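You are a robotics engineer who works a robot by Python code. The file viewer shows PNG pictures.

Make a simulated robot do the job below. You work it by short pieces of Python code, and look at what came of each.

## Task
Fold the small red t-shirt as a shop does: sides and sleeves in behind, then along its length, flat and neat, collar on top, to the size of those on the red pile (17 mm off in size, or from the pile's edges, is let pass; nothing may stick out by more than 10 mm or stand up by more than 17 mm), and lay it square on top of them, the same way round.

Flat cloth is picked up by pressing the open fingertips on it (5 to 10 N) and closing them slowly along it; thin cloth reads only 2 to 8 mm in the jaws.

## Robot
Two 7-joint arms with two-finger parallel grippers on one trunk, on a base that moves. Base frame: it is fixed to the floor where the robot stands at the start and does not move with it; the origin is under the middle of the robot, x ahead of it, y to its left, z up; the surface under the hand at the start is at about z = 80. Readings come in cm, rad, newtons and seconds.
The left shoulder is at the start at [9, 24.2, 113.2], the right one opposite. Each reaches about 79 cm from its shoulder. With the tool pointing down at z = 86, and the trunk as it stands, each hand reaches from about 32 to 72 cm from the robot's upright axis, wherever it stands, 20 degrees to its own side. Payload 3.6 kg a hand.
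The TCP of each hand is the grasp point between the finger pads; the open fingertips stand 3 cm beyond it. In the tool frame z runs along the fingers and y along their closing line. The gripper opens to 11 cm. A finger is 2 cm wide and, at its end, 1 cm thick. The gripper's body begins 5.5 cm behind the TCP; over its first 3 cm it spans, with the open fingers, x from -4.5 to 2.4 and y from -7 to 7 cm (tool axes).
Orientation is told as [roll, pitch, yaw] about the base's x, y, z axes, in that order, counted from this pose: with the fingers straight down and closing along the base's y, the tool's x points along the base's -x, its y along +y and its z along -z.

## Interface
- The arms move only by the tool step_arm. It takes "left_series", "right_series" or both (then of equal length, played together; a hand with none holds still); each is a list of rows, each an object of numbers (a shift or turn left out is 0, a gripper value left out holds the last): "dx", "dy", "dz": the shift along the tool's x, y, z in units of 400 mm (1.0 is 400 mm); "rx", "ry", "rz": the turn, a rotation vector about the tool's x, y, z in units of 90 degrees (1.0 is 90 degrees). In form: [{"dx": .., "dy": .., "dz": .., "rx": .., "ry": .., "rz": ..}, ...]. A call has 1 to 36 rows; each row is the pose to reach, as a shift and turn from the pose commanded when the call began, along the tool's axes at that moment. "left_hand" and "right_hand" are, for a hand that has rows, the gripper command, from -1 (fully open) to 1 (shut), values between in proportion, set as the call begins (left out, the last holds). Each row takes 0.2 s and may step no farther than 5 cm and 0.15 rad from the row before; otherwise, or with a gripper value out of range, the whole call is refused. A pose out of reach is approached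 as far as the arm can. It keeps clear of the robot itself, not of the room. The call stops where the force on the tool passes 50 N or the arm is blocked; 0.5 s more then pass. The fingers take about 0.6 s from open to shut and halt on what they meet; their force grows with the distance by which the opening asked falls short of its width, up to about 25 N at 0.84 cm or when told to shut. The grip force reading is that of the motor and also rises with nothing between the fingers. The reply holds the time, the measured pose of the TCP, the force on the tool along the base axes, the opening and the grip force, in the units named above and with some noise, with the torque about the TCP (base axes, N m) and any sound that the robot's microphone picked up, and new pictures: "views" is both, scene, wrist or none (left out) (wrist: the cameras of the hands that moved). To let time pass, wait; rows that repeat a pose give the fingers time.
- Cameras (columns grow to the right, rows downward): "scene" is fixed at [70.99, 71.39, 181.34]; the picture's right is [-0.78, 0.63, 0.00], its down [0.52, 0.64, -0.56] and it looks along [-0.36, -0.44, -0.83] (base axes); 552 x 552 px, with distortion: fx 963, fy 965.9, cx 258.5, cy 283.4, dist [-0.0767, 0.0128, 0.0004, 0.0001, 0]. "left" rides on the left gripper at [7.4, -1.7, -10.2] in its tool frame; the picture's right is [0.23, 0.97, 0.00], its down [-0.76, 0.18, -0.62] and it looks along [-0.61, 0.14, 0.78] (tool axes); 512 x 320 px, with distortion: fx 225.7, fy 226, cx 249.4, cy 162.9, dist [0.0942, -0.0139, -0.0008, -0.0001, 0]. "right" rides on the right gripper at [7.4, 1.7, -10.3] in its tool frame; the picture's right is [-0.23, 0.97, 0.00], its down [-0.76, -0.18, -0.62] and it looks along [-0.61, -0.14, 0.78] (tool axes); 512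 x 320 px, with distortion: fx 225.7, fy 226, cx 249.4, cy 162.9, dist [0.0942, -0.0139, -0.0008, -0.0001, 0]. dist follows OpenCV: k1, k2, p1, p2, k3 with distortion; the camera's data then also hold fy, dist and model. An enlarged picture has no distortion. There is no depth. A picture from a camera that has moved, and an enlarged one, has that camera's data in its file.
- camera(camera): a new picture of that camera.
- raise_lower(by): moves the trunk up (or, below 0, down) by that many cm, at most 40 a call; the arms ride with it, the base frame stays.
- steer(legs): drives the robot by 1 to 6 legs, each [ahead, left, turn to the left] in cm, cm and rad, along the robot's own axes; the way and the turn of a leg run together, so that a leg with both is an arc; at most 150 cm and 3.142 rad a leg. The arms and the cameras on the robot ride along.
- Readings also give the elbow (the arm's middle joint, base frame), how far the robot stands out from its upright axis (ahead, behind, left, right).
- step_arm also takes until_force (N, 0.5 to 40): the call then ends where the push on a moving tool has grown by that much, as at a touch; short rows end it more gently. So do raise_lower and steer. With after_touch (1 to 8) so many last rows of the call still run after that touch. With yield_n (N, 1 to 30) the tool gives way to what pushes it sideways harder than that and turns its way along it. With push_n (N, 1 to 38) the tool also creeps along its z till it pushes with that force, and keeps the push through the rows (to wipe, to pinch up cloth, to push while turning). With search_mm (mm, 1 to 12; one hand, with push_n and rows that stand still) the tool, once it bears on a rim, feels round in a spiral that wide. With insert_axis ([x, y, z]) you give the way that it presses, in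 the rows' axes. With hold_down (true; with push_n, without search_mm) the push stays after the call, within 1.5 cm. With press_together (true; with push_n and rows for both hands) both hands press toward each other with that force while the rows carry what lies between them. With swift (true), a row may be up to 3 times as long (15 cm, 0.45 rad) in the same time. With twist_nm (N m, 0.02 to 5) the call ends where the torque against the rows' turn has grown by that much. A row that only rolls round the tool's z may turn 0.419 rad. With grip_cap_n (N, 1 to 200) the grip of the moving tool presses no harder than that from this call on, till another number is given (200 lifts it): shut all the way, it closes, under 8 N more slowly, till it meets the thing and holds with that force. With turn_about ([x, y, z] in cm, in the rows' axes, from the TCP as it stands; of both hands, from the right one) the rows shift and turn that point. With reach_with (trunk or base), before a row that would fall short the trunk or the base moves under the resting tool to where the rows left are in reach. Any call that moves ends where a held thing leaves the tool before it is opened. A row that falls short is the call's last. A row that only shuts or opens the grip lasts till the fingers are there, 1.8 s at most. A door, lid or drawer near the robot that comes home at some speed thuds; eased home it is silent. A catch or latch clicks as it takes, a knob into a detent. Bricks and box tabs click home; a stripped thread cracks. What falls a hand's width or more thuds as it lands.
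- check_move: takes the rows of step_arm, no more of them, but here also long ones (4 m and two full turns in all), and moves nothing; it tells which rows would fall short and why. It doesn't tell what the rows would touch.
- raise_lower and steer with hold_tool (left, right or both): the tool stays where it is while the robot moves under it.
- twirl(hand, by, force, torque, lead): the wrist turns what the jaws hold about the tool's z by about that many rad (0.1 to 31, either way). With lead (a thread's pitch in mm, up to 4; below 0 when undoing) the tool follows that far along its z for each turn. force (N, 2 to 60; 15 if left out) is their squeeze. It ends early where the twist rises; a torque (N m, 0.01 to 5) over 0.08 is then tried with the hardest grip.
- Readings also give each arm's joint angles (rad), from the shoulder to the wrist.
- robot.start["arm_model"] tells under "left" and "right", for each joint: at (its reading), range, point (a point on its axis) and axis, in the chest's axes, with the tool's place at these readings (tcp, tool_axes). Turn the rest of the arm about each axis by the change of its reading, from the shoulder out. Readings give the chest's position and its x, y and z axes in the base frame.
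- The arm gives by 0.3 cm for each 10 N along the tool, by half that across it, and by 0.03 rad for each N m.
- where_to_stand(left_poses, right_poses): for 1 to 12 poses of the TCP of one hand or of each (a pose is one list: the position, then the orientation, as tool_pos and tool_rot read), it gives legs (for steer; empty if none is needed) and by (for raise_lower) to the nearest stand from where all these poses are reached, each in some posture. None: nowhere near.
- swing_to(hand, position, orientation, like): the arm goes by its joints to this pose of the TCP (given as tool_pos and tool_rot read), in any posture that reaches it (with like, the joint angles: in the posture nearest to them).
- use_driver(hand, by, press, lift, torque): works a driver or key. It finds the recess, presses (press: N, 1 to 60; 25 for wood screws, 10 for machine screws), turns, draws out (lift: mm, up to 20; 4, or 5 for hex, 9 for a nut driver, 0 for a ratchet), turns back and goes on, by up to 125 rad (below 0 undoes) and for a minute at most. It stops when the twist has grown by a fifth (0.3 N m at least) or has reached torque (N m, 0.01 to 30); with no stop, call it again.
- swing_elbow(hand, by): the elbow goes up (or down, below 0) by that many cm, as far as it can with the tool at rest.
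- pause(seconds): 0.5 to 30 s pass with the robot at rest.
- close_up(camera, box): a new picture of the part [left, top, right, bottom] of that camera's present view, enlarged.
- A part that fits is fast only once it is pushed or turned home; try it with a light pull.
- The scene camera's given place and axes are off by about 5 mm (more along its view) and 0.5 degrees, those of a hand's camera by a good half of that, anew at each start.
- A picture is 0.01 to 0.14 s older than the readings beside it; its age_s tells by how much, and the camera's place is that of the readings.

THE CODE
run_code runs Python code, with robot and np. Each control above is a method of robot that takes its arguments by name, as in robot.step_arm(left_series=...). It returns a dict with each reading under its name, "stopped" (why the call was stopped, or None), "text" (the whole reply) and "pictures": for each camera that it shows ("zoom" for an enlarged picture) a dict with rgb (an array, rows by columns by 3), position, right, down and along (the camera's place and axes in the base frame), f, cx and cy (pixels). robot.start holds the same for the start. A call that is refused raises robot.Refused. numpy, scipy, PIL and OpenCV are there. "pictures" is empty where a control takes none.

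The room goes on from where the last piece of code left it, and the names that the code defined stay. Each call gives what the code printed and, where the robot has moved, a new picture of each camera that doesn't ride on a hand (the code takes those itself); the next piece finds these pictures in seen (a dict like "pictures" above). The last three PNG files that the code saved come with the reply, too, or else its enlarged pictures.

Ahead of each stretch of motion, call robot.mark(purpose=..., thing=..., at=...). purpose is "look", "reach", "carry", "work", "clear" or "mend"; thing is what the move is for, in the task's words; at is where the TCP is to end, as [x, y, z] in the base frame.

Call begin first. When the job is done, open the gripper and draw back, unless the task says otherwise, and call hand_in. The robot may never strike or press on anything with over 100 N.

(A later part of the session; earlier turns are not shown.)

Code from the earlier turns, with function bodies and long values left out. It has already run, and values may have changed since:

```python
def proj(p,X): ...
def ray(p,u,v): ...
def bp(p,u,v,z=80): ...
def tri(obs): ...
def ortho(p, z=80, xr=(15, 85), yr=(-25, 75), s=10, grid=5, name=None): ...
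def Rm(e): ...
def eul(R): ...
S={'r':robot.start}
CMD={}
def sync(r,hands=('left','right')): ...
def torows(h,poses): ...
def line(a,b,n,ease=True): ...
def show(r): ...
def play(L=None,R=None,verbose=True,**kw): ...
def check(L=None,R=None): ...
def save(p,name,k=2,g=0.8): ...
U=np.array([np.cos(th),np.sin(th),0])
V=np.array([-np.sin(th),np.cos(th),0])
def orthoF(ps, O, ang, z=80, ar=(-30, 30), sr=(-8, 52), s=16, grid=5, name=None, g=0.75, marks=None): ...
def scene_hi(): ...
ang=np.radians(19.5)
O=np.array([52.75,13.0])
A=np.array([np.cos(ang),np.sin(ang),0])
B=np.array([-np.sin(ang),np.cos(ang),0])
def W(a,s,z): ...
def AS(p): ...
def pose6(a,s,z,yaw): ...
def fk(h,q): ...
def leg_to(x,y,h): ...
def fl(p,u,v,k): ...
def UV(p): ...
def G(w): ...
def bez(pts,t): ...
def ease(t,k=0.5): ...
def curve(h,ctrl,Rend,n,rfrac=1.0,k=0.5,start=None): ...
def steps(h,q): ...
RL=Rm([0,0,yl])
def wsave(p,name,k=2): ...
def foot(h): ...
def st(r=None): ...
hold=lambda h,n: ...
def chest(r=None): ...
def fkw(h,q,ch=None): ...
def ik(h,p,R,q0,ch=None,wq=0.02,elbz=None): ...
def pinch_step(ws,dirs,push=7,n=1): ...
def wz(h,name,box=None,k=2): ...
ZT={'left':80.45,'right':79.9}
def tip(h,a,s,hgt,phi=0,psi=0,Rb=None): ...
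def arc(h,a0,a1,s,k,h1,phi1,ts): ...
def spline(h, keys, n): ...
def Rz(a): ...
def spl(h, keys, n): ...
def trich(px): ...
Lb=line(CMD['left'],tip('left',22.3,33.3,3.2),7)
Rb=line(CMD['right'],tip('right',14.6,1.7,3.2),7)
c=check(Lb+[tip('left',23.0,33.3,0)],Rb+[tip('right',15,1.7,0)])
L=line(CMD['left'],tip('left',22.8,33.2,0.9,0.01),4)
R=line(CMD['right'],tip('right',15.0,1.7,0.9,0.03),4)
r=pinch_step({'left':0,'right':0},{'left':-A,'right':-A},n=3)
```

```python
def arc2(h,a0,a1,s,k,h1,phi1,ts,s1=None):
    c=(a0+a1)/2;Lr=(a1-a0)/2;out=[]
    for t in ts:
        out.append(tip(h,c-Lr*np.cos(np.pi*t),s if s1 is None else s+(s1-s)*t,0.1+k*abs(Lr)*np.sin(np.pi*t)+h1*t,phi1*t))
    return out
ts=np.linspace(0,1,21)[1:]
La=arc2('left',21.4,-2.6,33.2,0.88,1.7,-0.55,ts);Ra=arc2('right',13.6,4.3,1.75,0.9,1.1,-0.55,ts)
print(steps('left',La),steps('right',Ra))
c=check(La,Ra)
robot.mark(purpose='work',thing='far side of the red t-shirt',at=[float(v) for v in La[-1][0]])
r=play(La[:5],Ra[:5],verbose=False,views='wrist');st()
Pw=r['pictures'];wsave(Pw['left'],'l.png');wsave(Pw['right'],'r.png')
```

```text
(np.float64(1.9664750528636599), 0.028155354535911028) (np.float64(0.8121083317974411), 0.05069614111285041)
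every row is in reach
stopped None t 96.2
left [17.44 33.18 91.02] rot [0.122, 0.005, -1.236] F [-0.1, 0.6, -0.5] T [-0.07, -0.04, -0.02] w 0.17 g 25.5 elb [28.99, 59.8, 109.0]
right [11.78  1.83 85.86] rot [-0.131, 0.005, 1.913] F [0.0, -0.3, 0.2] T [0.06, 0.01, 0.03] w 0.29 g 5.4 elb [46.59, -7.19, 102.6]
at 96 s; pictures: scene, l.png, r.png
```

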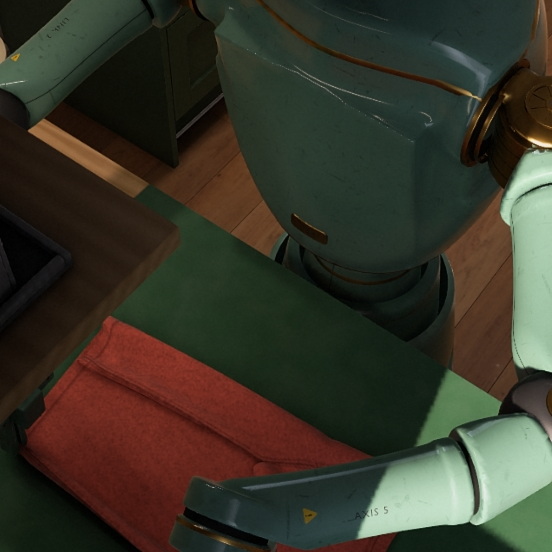

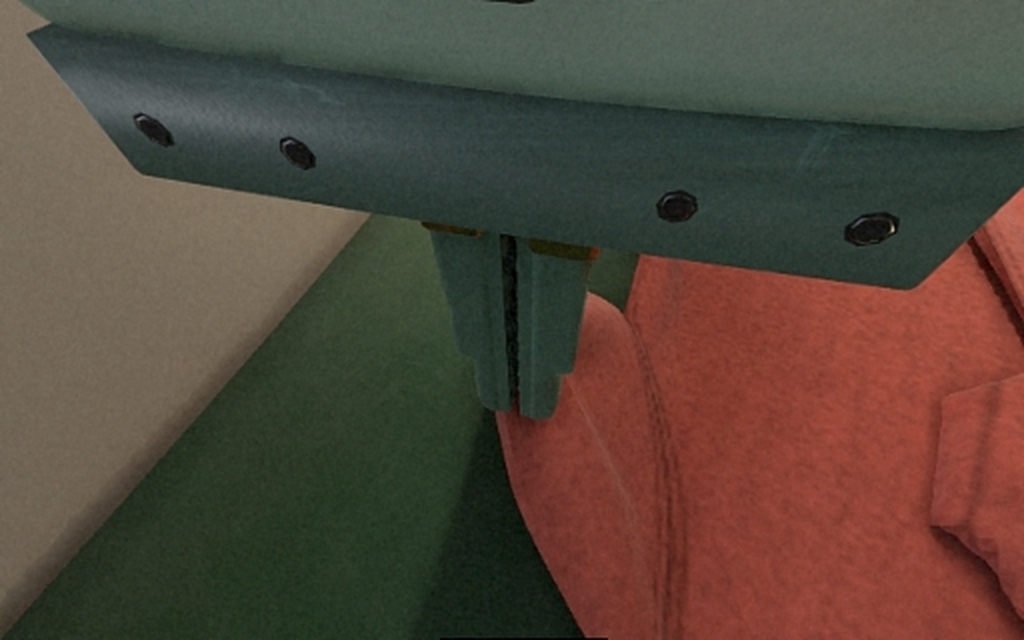

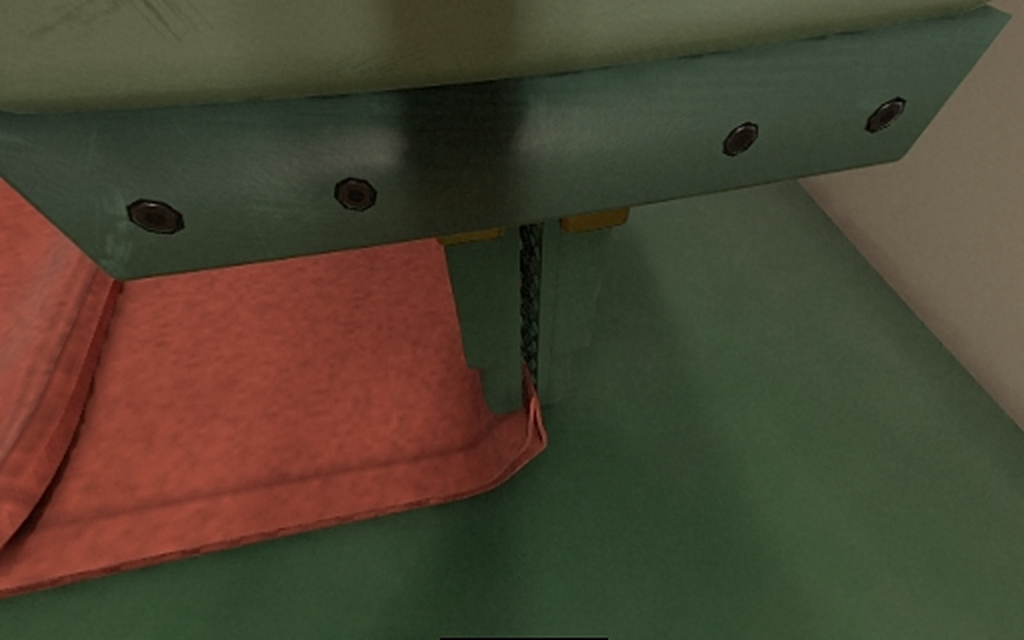

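```python
r=play(La[5:18],Ra[5:18],verbose=False,views='wrist');st()
Pw=r['pictures'];wsave(Pw['left'],'l.png');wsave(Pw['right'],'r.png')
SC=scene_hi();orthoF(SC,O,ang,z=80.5,name='a.png',ar=(-15,20),s=18);
```

```text
stopped None t 99.6
left [-3.54 33.28 87.77] rot [0.483, -0.002, -1.231] F [-0.3, 1.2, -0.6] T [-0.13, -0.06, -0.09] w 0.17 g 25.4 elb [18.79, 66.81, 107.49]
right [ 2.93  1.85 84.63] rot [-0.487, 0.005, 1.911] F [-1.3, -0.1, 1.0] T [0.0, -0.08, 0.0] w 0.29 g 5.2 elb [44.6, -15.99, 99.21]
at 100 s; pictures: scene, l.png, r.png, a.png
```

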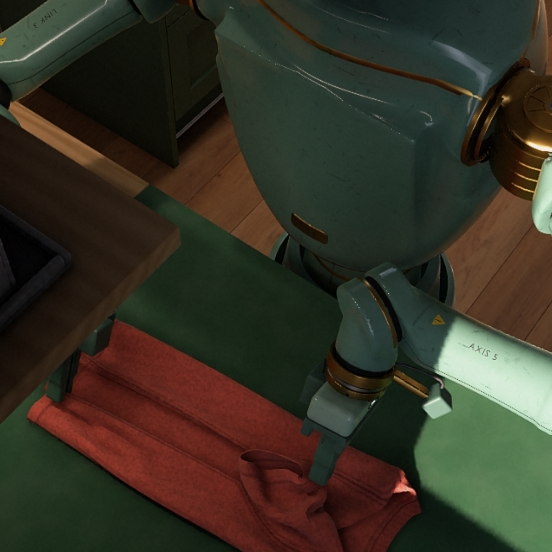

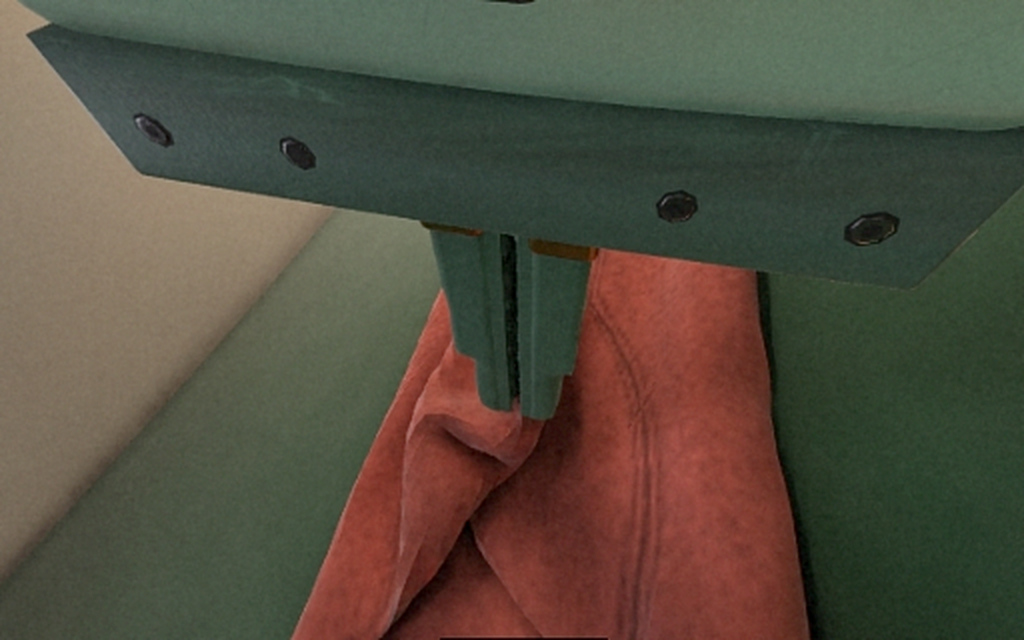

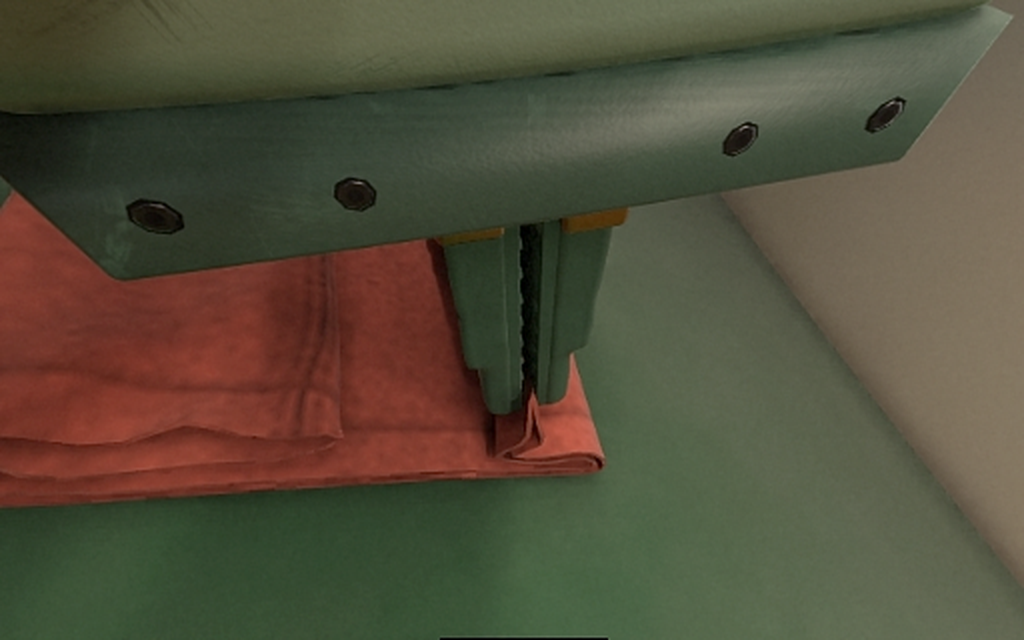

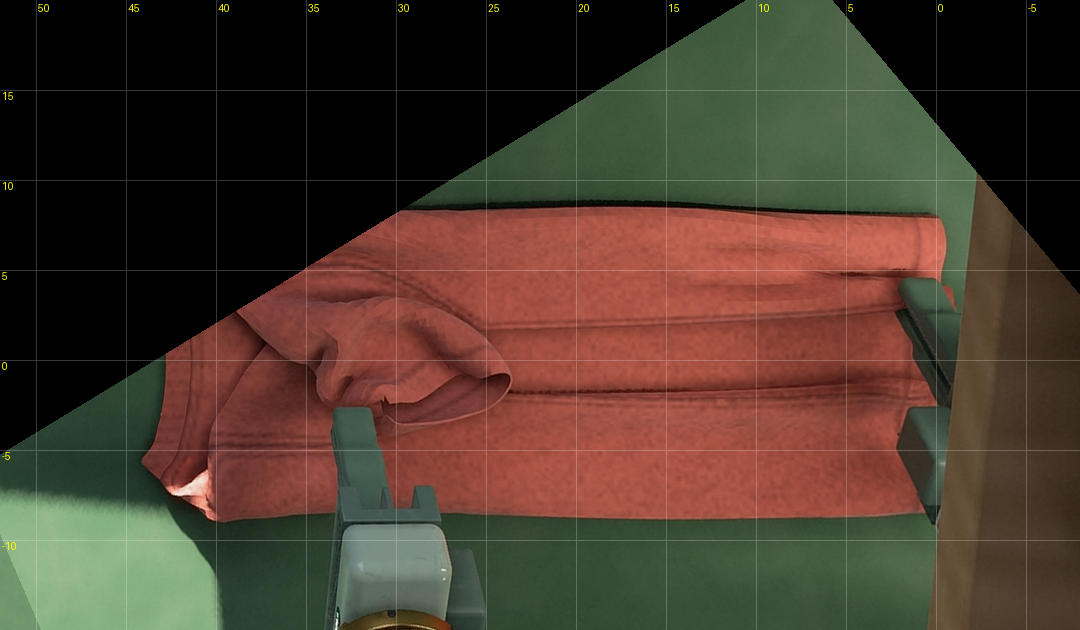

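```python
for u,v in [(292,638),(360,480),(440,295),(808,638),(770,400),(757,280)]:print('L',AS(bp(*fl(Pw['left'],u,v,2),80.9)))
for u,v in [(605,465),(572,358)]:print('R',AS(bp(*fl(Pw['right'],u,v,2),80.3)))
p=robot.close_up(camera='scene',box=[220,412,360,552])['pictures']['zoom'];save(p,'z.png',k=1.6,g=0.6)
wz('left','l.png',box=[170,20,380,151]);
```

```text
L [ 8.11 41.02 80.9 ]
L [ 8.43 35.19 80.9 ]
L [ 8.87 23.3  80.9 ]
L [-9.08 38.07 80.9 ]
L [-9.02 31.71 80.9 ]
L [-9.07 26.2  80.9 ]
R [ 8.2  -0.29 80.3 ]
R [ 8.44  4.45 80.3 ]
at 100 s; pictures: z.png, l.png
```

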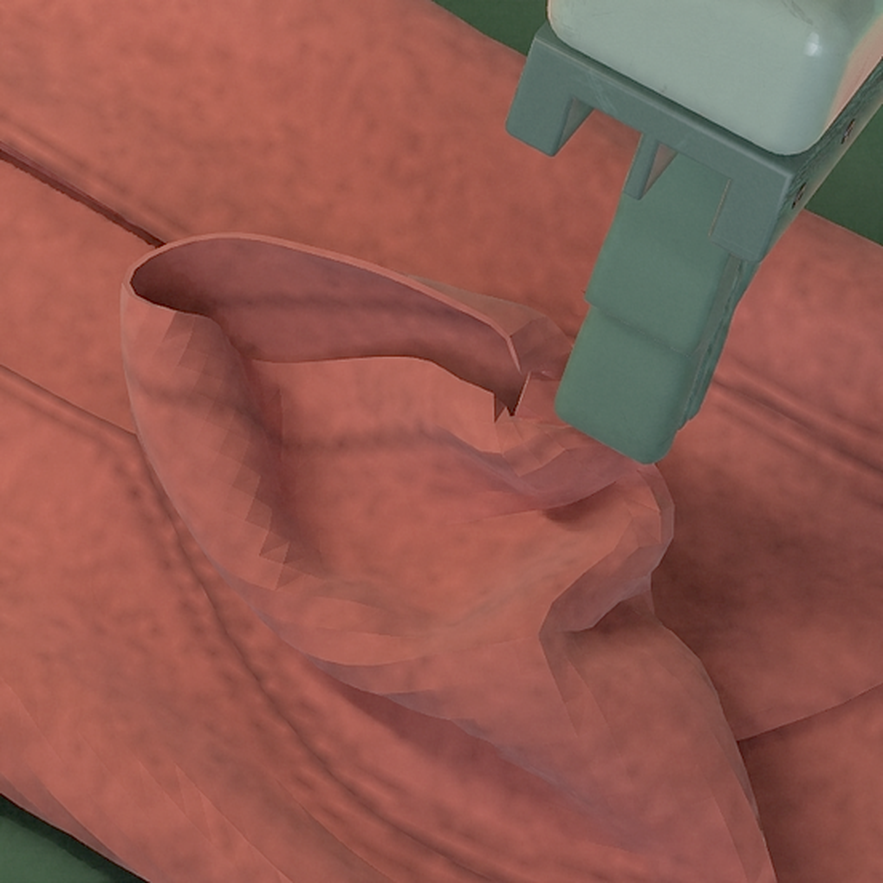

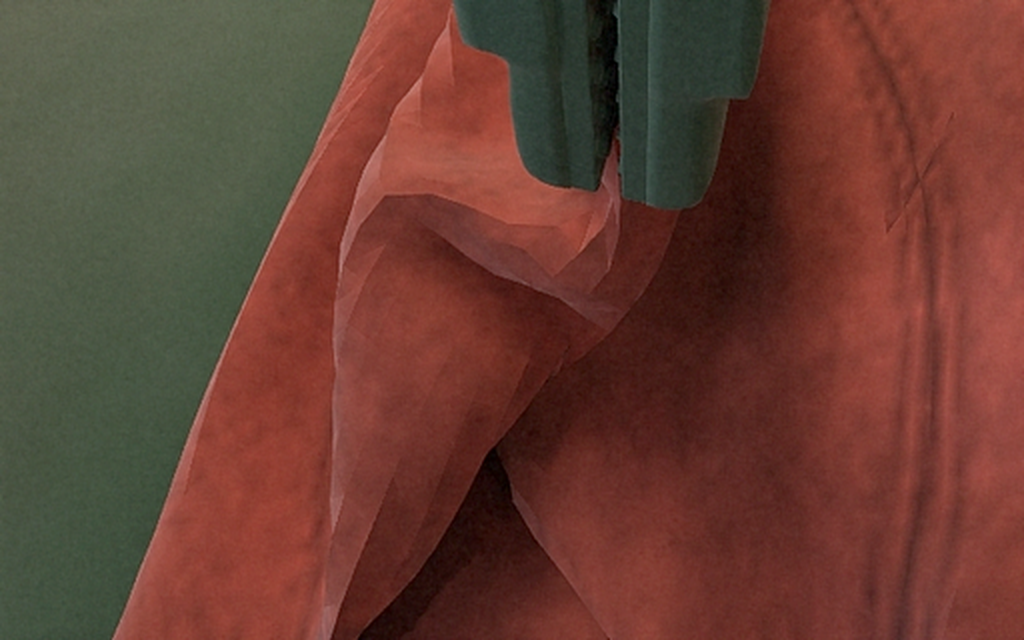

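```python
Lb=spl('left',[(-2.05,33.2,4.9,-.495,0),(-3.9,33.1,3.7,-.55,0),(-5.0,33.0,2.0,-.6,0)],6)
Rb=spl('right',[(4.5,1.75,2.2,-.495,0),(4.2,1.75,1.7,-.53,0),(4.1,1.75,1.2,-.55,0)],6)
c=check(Lb,Rb)
r=play(Lb,Rb,verbose=False,views='wrist');st()
Pw=r['pictures'];wsave(Pw['left'],'l.png')
p=robot.close_up(camera='scene',box=[220,412,360,552])['pictures']['zoom'];save(p,'z.png',k=1.6,g=0.6)
SC=scene_hi();orthoF(SC,O,ang,z=80.5,name='a.png',ar=(-15,20),s=18);
```

```text
left hand would fall short: row 1, 2, 3, 4, 5, 6 (row 1: joint 4 at its end (1 is at the shoulder); short by 0.6 cm and 0.017 rad; the last pose is in reach with the trunk moved by 5.0 cm; with reach_with the robot looks for a place from which the rows are in reach)
stopped None t 100.8
left [-3.71 33.27 87.65] rot [0.49, 0.003, -1.23] F [-0.7, 1.2, -0.4] T [-0.15, -0.11, -0.09] w 0.17 g 25.6 elb [19.01, 66.81, 107.4]
right [ 2.81  1.72 84.3 ] rot [-0.501, 0.005, 1.911] F [-1.1, 0.1, 1.3] T [-0.02, -0.06, 0.0] w 0.29 g 5.0 elb [44.5, -16.21, 98.91]
at 102 s; pictures: scene, l.png, z.png, a.png
```

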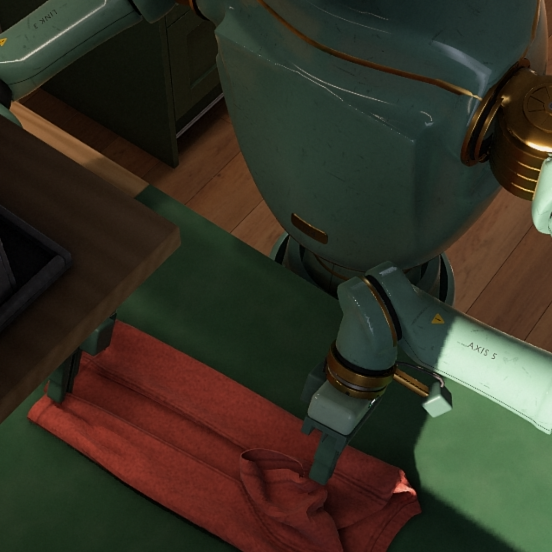

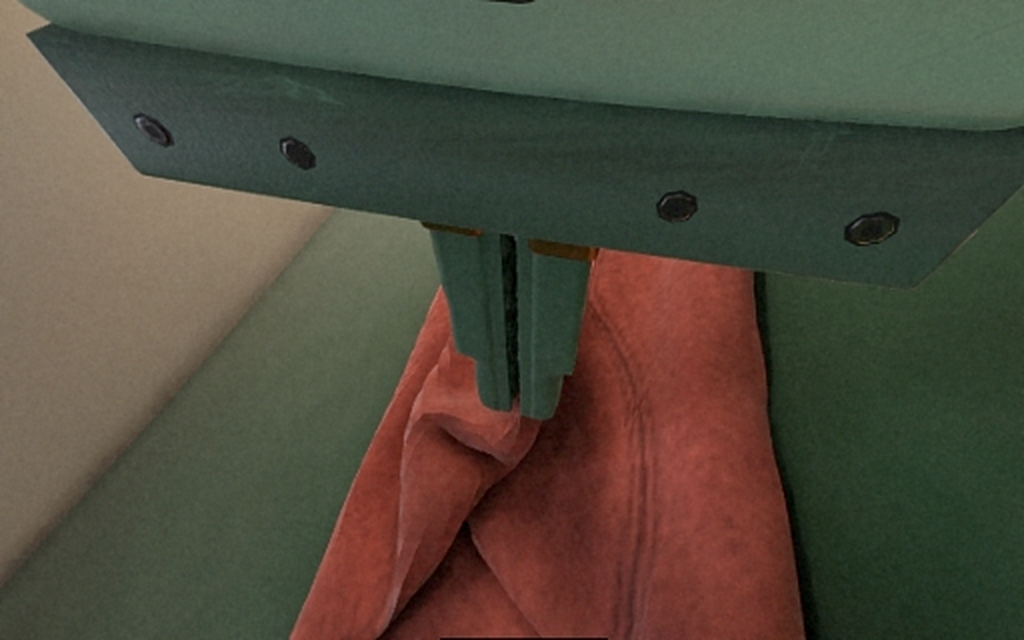

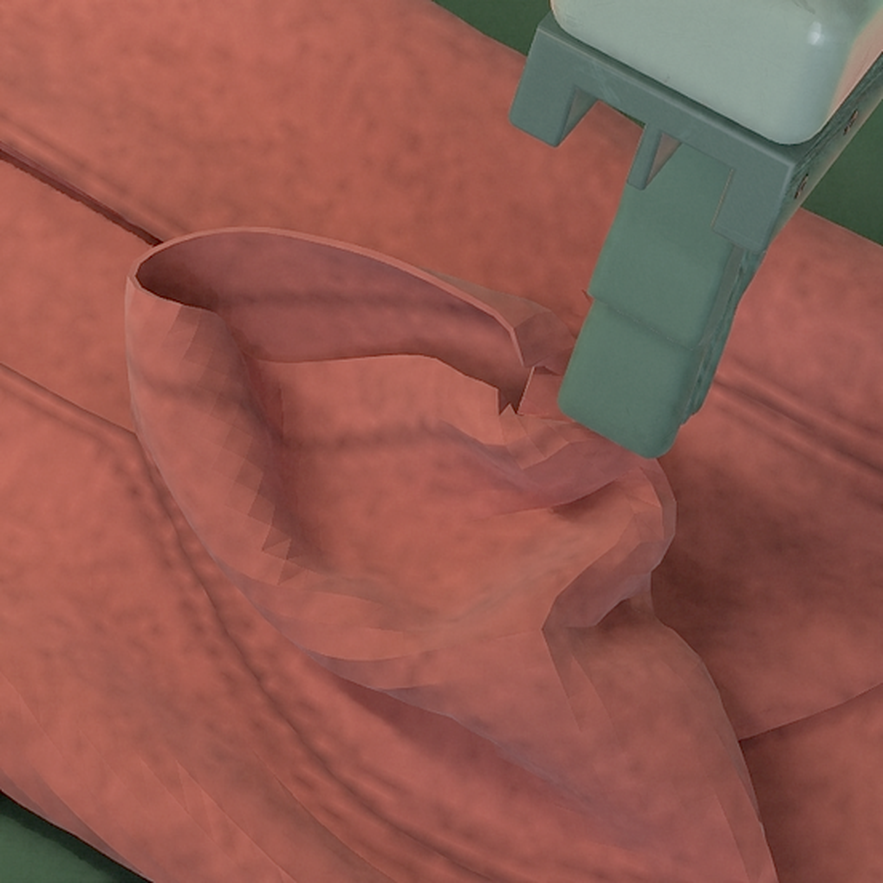

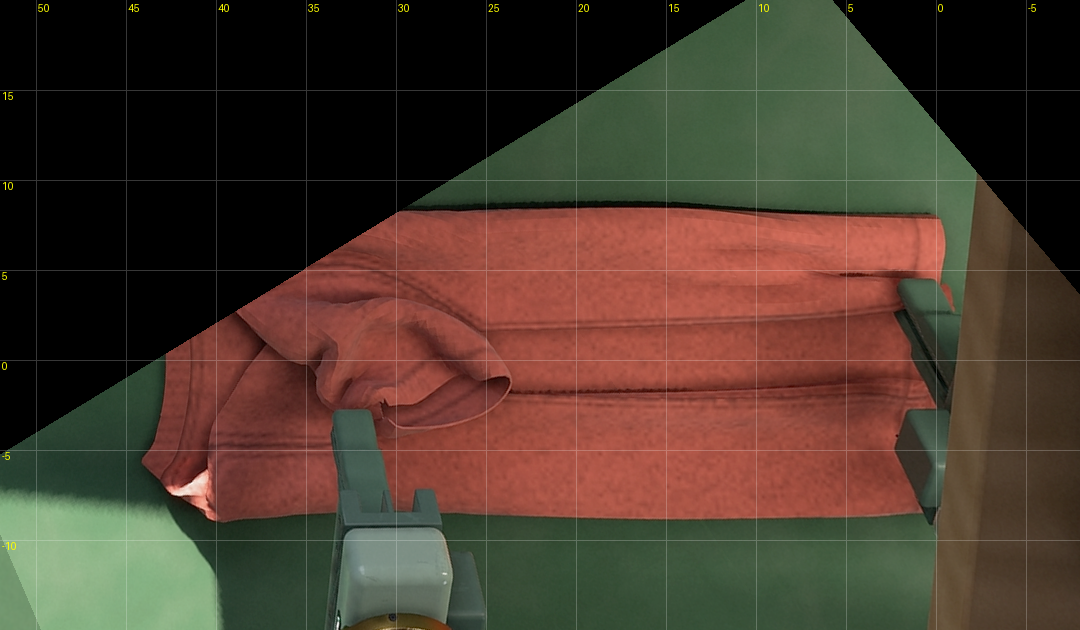

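```python
Lb=spl('left',[(-2.3,33.25,4.6,-.49,0),(-3.9,33.1,3.6,-.38,0),(-5.0,33.0,2.0,-.30,0)],6)
Rb=spl('right',[(4.3,1.75,1.9,-.5,0),(4.2,1.75,1.5,-.53,0),(4.1,1.75,1.2,-.55,0)],6)
c=check(Lb,Rb)
if 'every row' in c['text']:
    r=play(Lb,Rb,verbose=False,views='wrist');st()
    Pw=r['pictures'];wsave(Pw['left'],'l.png')
    p=robot.close_up(camera='scene',box=[220,412,360,552])['pictures']['zoom'];save(p,'z.png',k=1.6,g=0.6)
    SC=scene_hi();orthoF(SC,O,ang,z=80.5,name='a.png',ar=(-15,20),s=18);
```

```text
every row is in reach
stopped None t 103.2
left [-5.88 32.98 85.27] rot [0.302, -0.002, -1.23] F [0.0, 0.2, -0.2] T [-0.03, -0.04, -0.01] w 0.17 g 24.8 elb [19.19, 66.59, 106.89]
right [ 2.53  1.76 83.69] rot [-0.552, 0.002, 1.913] F [-1.5, -0.2, 1.3] T [0.01, -0.1, 0.0] w 0.29 g 4.9 elb [44.02, -16.69, 98.2]
at 104 s; pictures: scene, l.png, z.png, a.png
```

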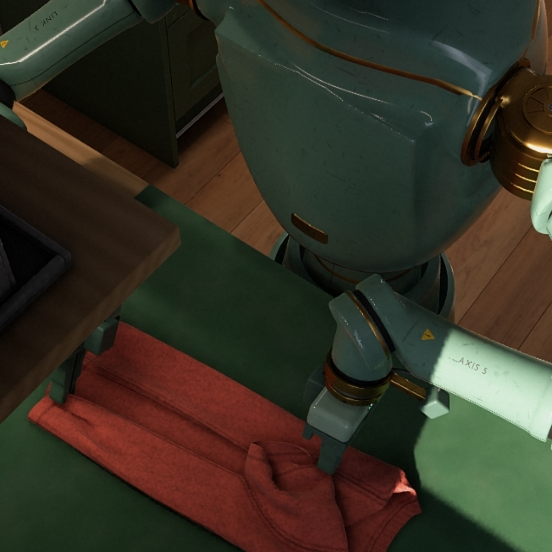

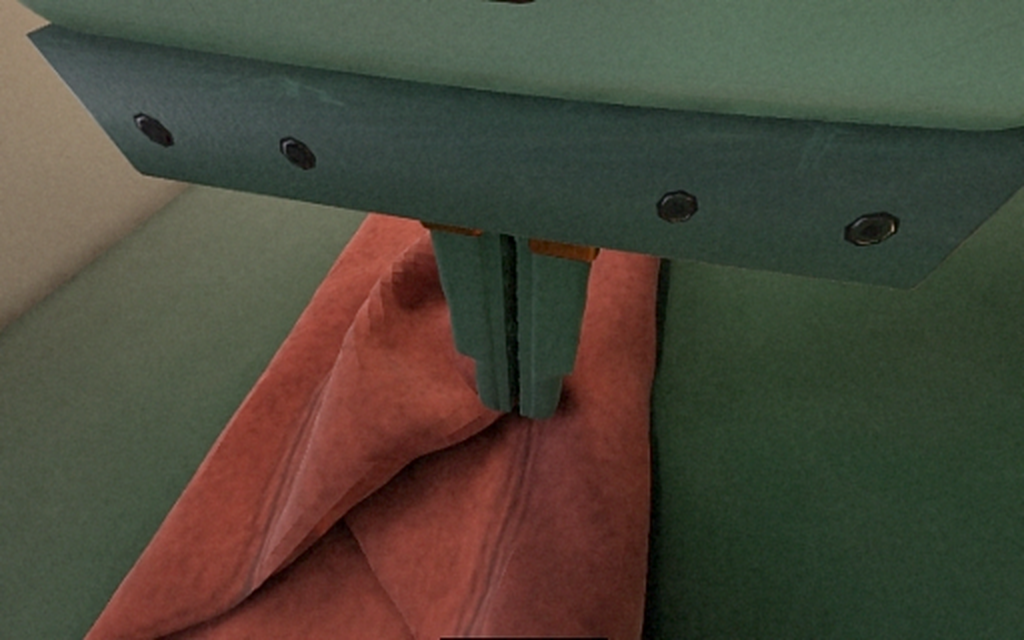

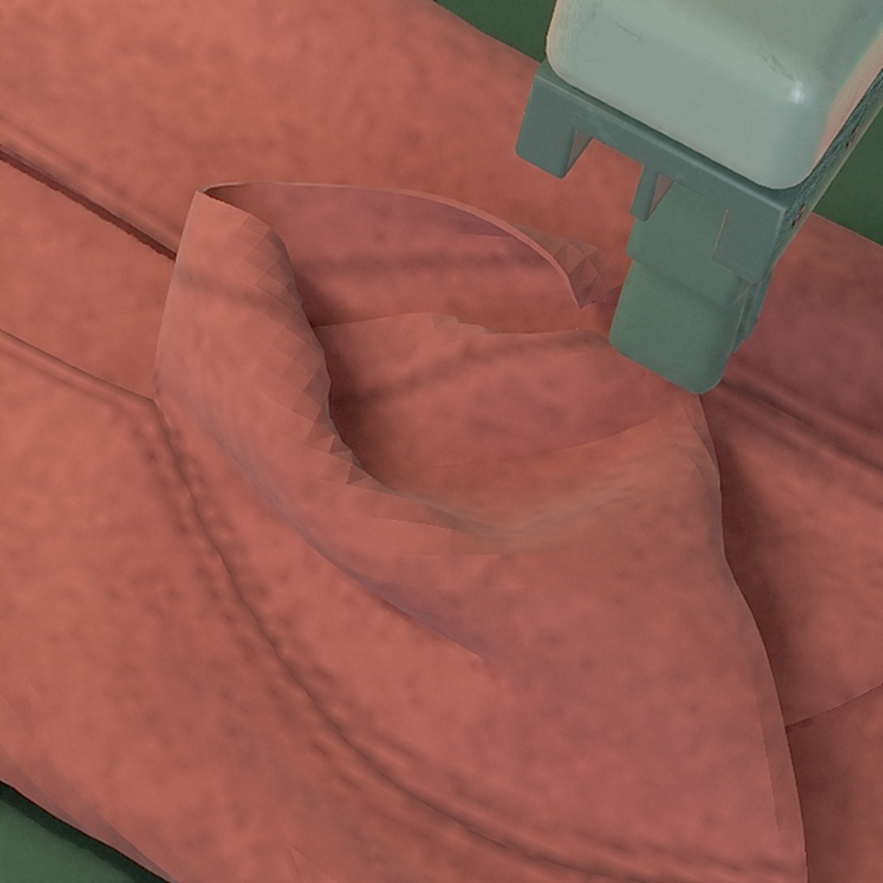

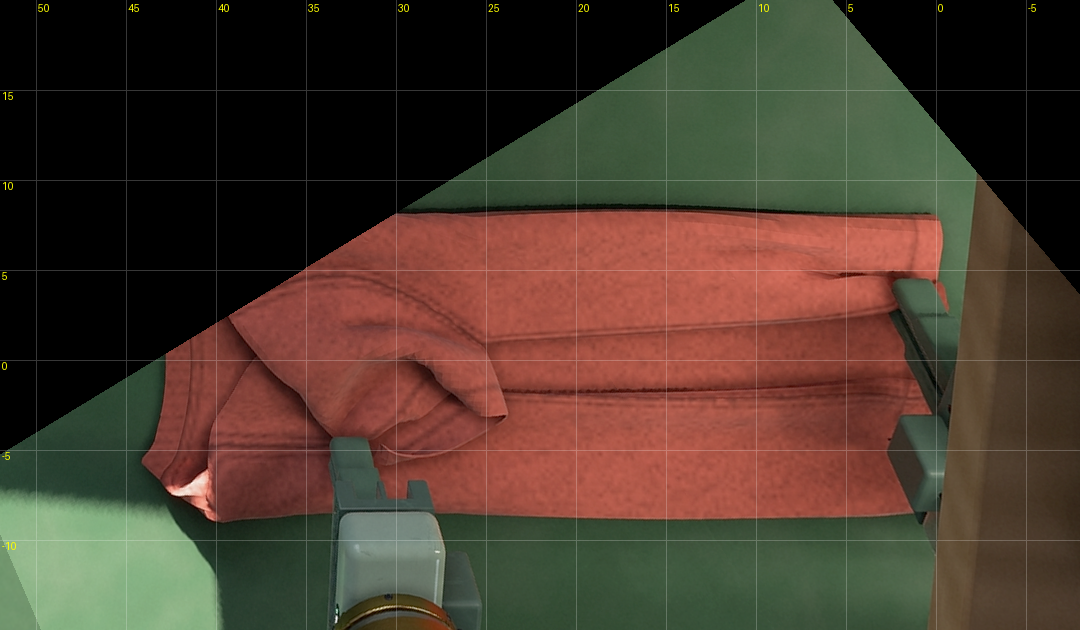

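```python
robot.mark(purpose='clear',thing='far side of the red t-shirt',at=[float(v) for v in tip('left',-5,30,8)[0]])
Lb=spl('left',[(-5.0,33.0,2.0,-.30,0),(-5.5,33.0,2.3,-.27,0)],2)+spl('left',[(-5.5,33.0,2.3,-.27,0),(-7,33,4.2,-.12,0),(-6,32,7.5,0,0)],6)
Rb=spl('right',[(4.1,1.75,1.2,-.55,0),(3.6,1.75,1.7,-.55,0)],2)+spl('right',[(3.6,1.75,1.7,-.55,0),(1.0,1.75,3.2,-.4,0),(0,1.75,7.5,-0.05,0)],6)
c=check(Lb,Rb)
if 'every row' in c['text']:
    r=play(Lb,Rb,verbose=False,views='wrist',left_hand=G(2.2),right_hand=G(2.2));st()
    Pw=r['pictures'];wsave(Pw['left'],'l.png');wsave(Pw['right'],'r.png')
    SC=scene_hi();orthoF(SC,O,ang,z=80.5,name='a.png',ar=(-15,20),s=18);
```

```text
every row is in reach
stopped None t 105.7
left [-6.1  31.99 90.88] rot [0.005, -0.002, -1.232] F [-0.6, 0.0, -0.3] T [0.0, -0.08, 0.0] w 2.16 g 0.1 elb [21.22, 65.8, 111.01]
right [-0.14  1.75 90.4 ] rot [-0.047, -0.004, 1.91] F [-0.1, -0.1, 0.3] T [-0.01, -0.02, 0.01] w 2.18 g 0.0 elb [46.8, -14.2, 105.91]
at 106 s; pictures: scene, l.png, r.png, a.png
```

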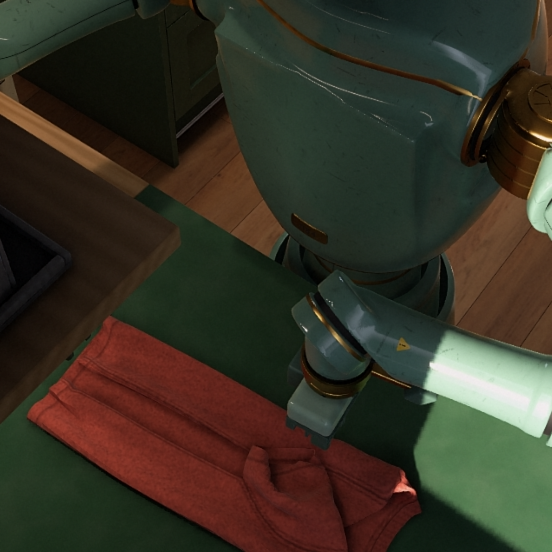

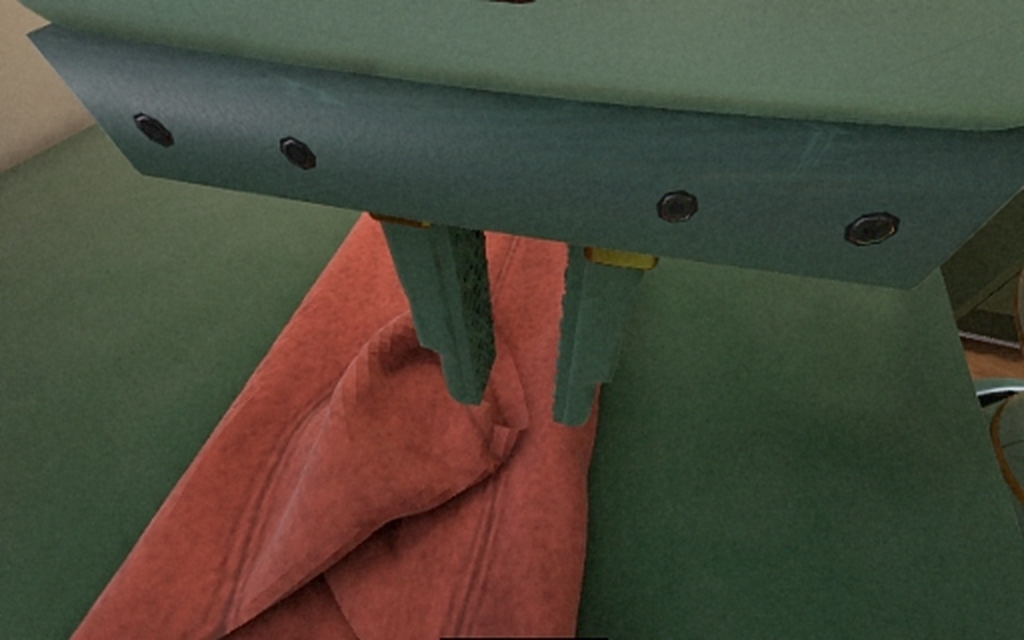

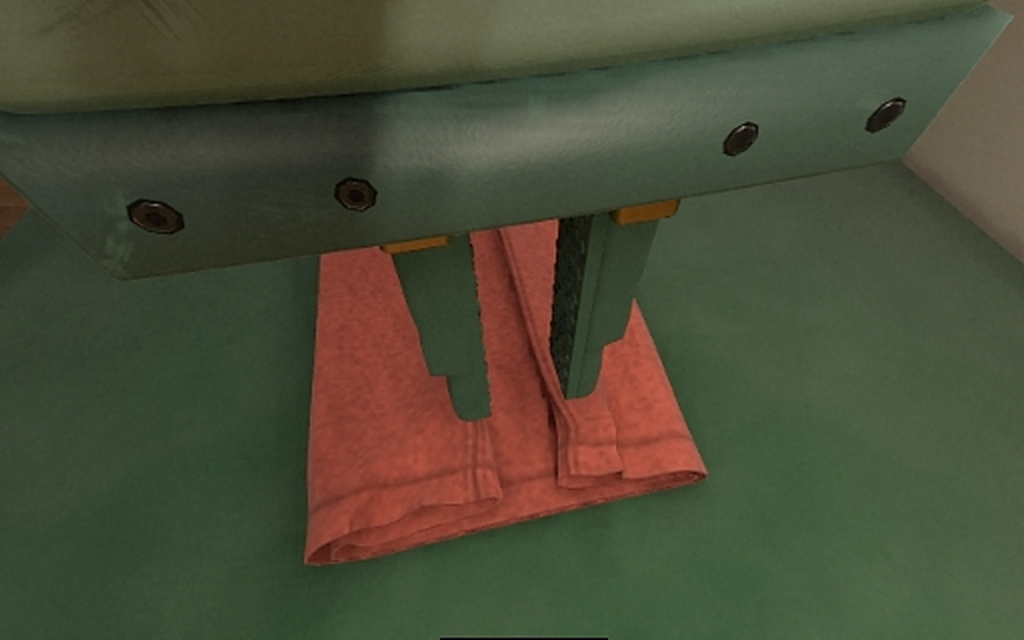

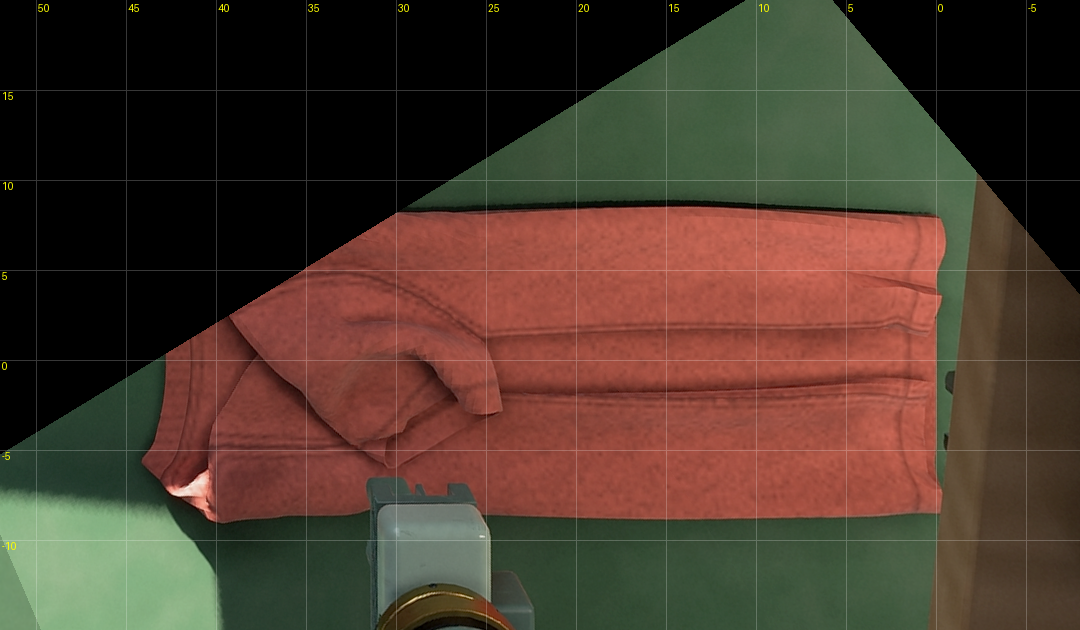

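```python
Zs=robot.close_up(camera='scene',box=[220,412,360,552])['pictures']['zoom'];save(Zs,'z.png',k=1.6,g=0.6)
Zl=wz('left','l.png',box=[200,40,400,165])
def T2(x,y,h):
    M=np.eye(4);M[:3,:3]=Rz(h);M[:2,3]=[x,y];return M
def emu(q,stand):
    M=T2(*S['r']['robot x, y, heading'])@np.linalg.inv(T2(*stand))
    return [(M[:3,:3]@p+M[:3,3],M[:3,:3]@R) for p,R in q]
RN=Rm([0,0,ang]);RF=Rm([0,0,ang+np.pi])
def tp(h,a,s,hh,psi=0,phi=0):
    # psi>0: hand leads toward +s
    return tip(h,a,s,hh,phi,-psi,Rb=RN if h=='left' else RF)
def stand(v,hd,u=4.65): p=u*U+v*V;return (p[0],p[1],hd)
print(UV(S['r']['robot x, y, heading']),tp('left',0,0,0,0.5)[1][:,2]@B)
for v,hd in [(12.2,.205),(12.2,.6),(4,.34),(4,.6),(-2,.34)]:
    sd=stand(v,hd)
    keysL=[(-6,1,5),(-6,1,0),(-6,4,10),(-6,11,16)];keysR=[(5.8,1,5),(5.8,1,0),(5.8,4,10),(5.8,11,16)]
    L=emu([tp('left',*k) for k in keysL],sd);R=emu([tp('right',*k) for k in keysR],sd)
    L=line(CMD['left'],L[0],10)+L[1:];R=line(CMD['right'],R[0],5)+[R[0]]*5+R[1:]
    print(v,hd,AS([sd[0],sd[1],0]));check(L,R)
```

```text
[ 4.64 12.17  0.2 ] -0.47942553860420306
12.2 0.205 [-48.08  16.96   0.  ]
every row is in reach
12.2 0.6 [-48.08  16.96   0.  ]
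left hand would fall short: row 9, 10, 11, 12 (row 9: joint 2 at its end (1 is at the shoulder); short by 3.4 cm and 0.087 rad; the last pose is in reach with the trunk moved by -5.0 cm; with reach_with the robot looks for a place from which the rows are in reach)
4 0.34 [-49.     8.81   0.  ]
every row is in reach
4 0.6 [-49.     8.81   0.  ]
every row is in reach
-2 0.34 [-49.67   2.85   0.  ]
every row is in reach
at 106 s; pictures: scene, z.png, l.png
```

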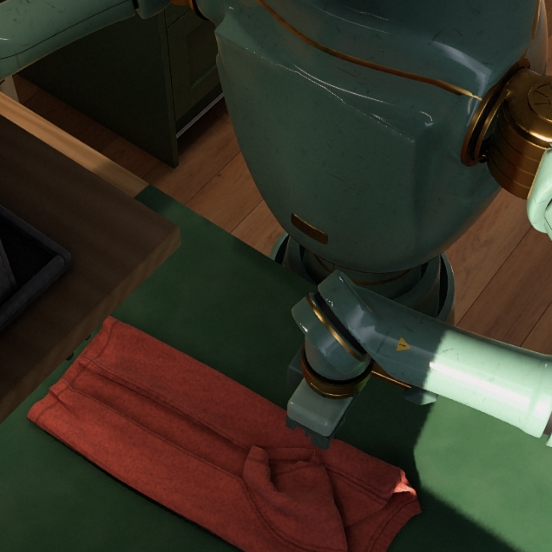

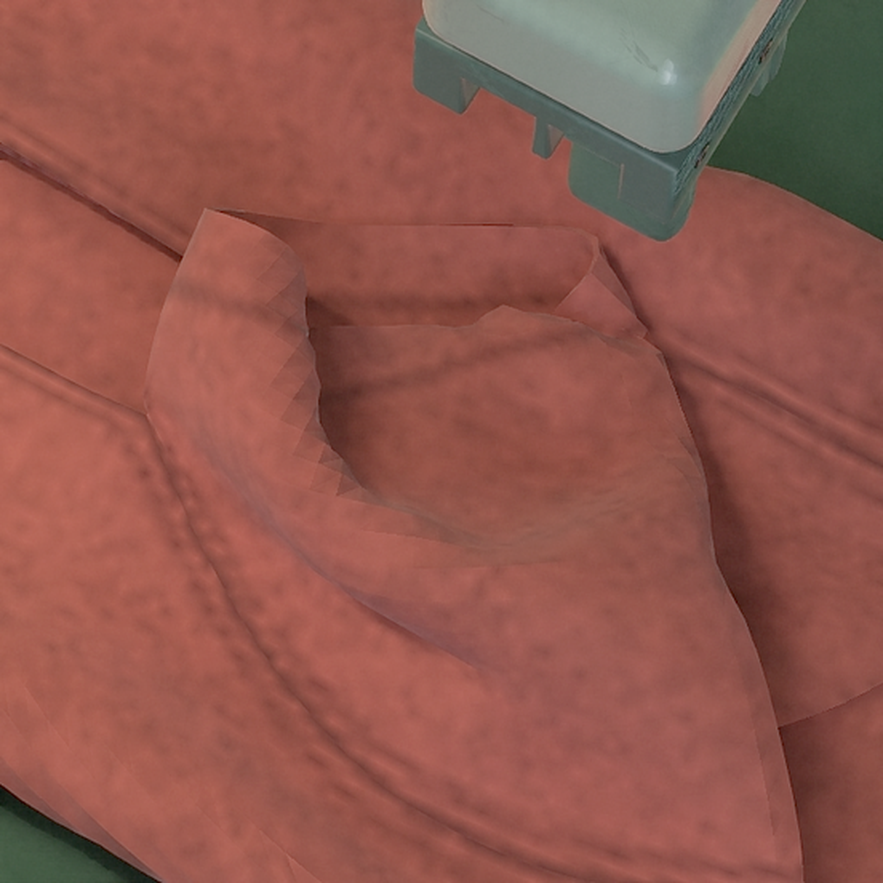

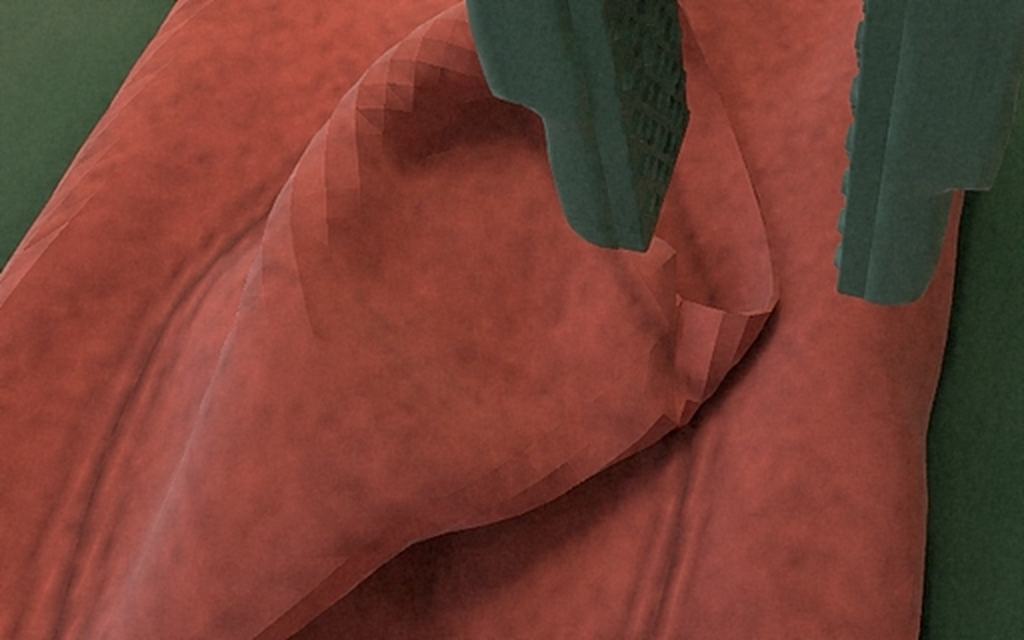

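```python
X,e=tri([(Zs,325/1.6,430/1.6),fl(Zl,395,85,2)]);print('ridge',AS(X),e)
X,e=tri([(Zs,597/1.6,237/1.6),fl(Zl,776,305,2)]);print('tip',AS(X),e)
def chk(keysL,keysR,sd=None):
    sd=sd or S['r']['robot x, y, heading']
    L=emu([tp('left',*k) for k in keysL],sd);R=emu([tp('right',*k) for k in keysR],sd)
    L=line(CMD['left'],L[0],10)+L[1:];R=line(CMD['right'],R[0],5)+[R[0]]*5+R[1:]
    return check(L,R)
for d in (2,4,4.5,5,5.5):
    print(d,end=' ');chk([(-7,1,5),(-d,1,0)],[(7,1,5),(d,1,0)])
path=[(1,5,0),(1,0,0),(4,10,.1),(11,16,.2),(20,17,.3),(28,17,.35),(33,16,.4),(38,11,.45),(41,2,.5)]
for sd in (None,stand(12.2,.42),stand(12.2,.5),stand(18,.45),stand(22,.45),stand(27,.34)):
    print(sd and AS([sd[0],sd[1],sd[2]]),end=' ');chk([(-6,)+k for k in path],[(5.8,)+k for k in path],sd)
```

```text
ridge [ 1.12 29.05 84.09] [array([3.1, 4.6]), array([-2.6,  3.3])]
tip [-5.89 30.46 80.98] [array([-2. , -3.7]), array([ 2.1, -2.8])]
2 left hand would fall short: row 11 (row 11: the arm would meet the other arm; short by 4.1 cm and 0.0 rad; the last pose is in reach with the trunk moved by -20.0 cm; with reach_with the robot looks for a place from which the rows are in reach)
right hand would fall short: row 11 (row 11: the arm would meet the other arm; short by 2.5 cm and 0.0 rad; another posture of the arm reaches the last pose; with reach_with the robot looks for a place from which the rows are in reach)
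4 left hand would fall short: row 11 (row 11: the arm would meet the other arm; short by 1.1 cm and 0.0 rad; the last pose is in reach with the trunk moved by -15.0 cm; with reach_with the robot looks for a place from which the rows are in reach)
right hand would fall short: row 11 (row 11: the arm would meet the other arm; short by 1.1 cm and 0.0 rad; another posture of the arm reaches the last pose; with reach_with the robot looks for a place from which the rows are in reach)
4.5 every row is in reach
5 every row is in reach
5.5 every row is in reach
None right hand would fall short: row 14, 15, 16, 17, 18 (row 14: joint 2 at its end (1 is at the shoulder); short by 1.4 cm and 0.017 rad; no clear posture reaches the last pose from here; it does with the base 0.0 cm ahead and 30.0 to the left; with reach_with the robot looks for a place from which the rows are in reach)
[-48.08  16.96   0.42] right hand would fall short: row 15, 16, 17, 18 (row 15: joint 2 at its end (1 is at the shoulder); short by 0.9 cm and 0.0 rad; no clear posture reaches the last pose from here; it does with the base 14.1 cm ahead and 14.1 to the left and the trunk moved by -15.0; with reach_with the robot looks for a place from which the rows are in reach)
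[-48.08  16.96   0.5 ] left hand would fall short: row 10, 11, 12 (row 10: joint 2 at its end (1 is at the shoulder); short by 2.6 cm and 0.07 rad; another posture of the arm reaches the last pose; with reach_with the robot looks for a place from which the rows are in reach)
right hand would fall short: row 16, 17, 18 (row 16: joint 2 at its end (1 is at the shoulder); short by 3.2 cm and 0.035 rad; no clear posture reaches the last pose from here; it does with the base 14.1 cm ahead and 14.1 to the left; with reach_with the robot looks for a place from which the rows are in reach)
[-47.44  22.72   0.45] left hand would fall short: row 9, 10, 11, 12 (row 9: joint 2 at its end (1 is at the shoulder); short by 3.4 cm and 0.087 rad; another posture of the arm reaches the last pose; with reach_with the robot looks for a place from which the rows are in reach)
right hand would fall short: row 17, 18 (row 17: joint 2 at its end (1 is at the shoulder); short by 6.5 cm and 0.052 rad; no clear posture reaches the last pose from here; it does with the base 7.1 cm ahead and 7.1 to the left and the trunk moved by -15.0; with reach_with the robot looks for a place from which the rows are in reach)
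[-46.99  26.7    0.45] left hand would fall short: row 8, 9, 10, 11, 12, 13 (row 8: joint 2 at its end (1 is at the shoulder); short by 2.7 cm and 0.07 rad; another posture of the arm reaches the last pose; with reach_with the robot looks for a place from which the rows are in reach)
right hand would fall short: row 17, 18 (row 17: joint 2 at its end (1 is at the shoulder); short by 1.1 cm and 0.017 rad; no clear posture reaches the last pose from here; it does with the base 7.1 cm ahead and 7.1 to the left; it does with the tool turned by [0.401, -0.297, 0.175] rad about the base axes; with reach_with the robot looks for a place from which the rows are in reach)
[-46.43  31.67   0.34] left hand would fall short: row 8, 9, 10, 11, 12, 13 (row 8: joint 2 at its end (1 is at the shoulder); short by 3.3 cm and 0.087 rad; another posture of the arm reaches the last pose; with reach_with the robot looks for a place from which the rows are in reach)
right hand would fall short: row 17, 18 (row 17: joint 2 at its end (1 is at the shoulder); short by 0.3 cm and 0.0 rad; no clear posture reaches the last pose from here; it does with the base 7.1 cm ahead and 7.1 to the left; it does with the tool turned by [0.506, 0.105, 0.0] rad about the base axes; with reach_with the robot looks for a place from which the rows are in reach)
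at 106 s; pictures: scene
```

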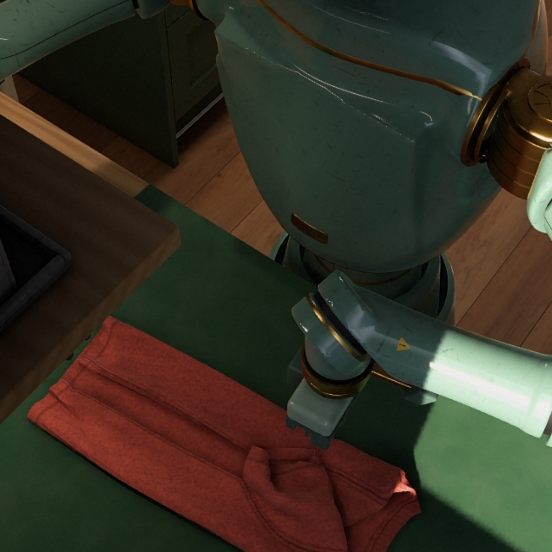

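```python
RLs=Rz(0.42)@RL;dS=Rz(0.42)@A
Lb=curve('left',[W(0,30.8,90),tip('left',1.4,30.3,1.4,0.02,Rb=RLs)[0]],tip('left',1.4,30.3,1.4,0.02,Rb=RLs)[1],13,rfrac=0.7)
Rb=curve('right',[tp('right',5.6,1.2,4)[0]],RF,13)
print(steps('left',Lb),steps('right',Rb))
c=check(Lb,Rb)
if 'every row' in c['text']:
    robot.mark(purpose='work',thing='far sleeve of the red t-shirt',at=[float(v) for v in Lb[-1][0]])
    r=play(Lb,Rb,verbose=False,left_hand=G(6.5),right_hand=G(3.4))
    r=play(hold('left',7),None,push_n=5,verbose=False,views='wrist');st()
    wsave(r['pictures']['left'],'l.png')
```

```text
(np.float64(0.9733125963954243), 0.05140601611465735) (np.float64(0.6666135160768473), 0.13458562173515579)
every row is in reach
stopped None t 110.6
left [ 1.39 30.26 83.85] rot [-0.018, 0.002, -0.817] F [-0.6, -0.1, 2.3] T [0.0, -0.01, -0.01] w 6.48 g 0.2 elb [24.9, 63.32, 107.49]
right [ 5.6   1.24 86.89] rot [-0.002, -0.003, -2.801] F [-0.2, -0.1, 0.1] T [0.0, -0.01, 0.01] w 3.38 g 0.0 elb [45.42, -9.31, 98.99]
at 111 s; pictures: scene, l.png
```

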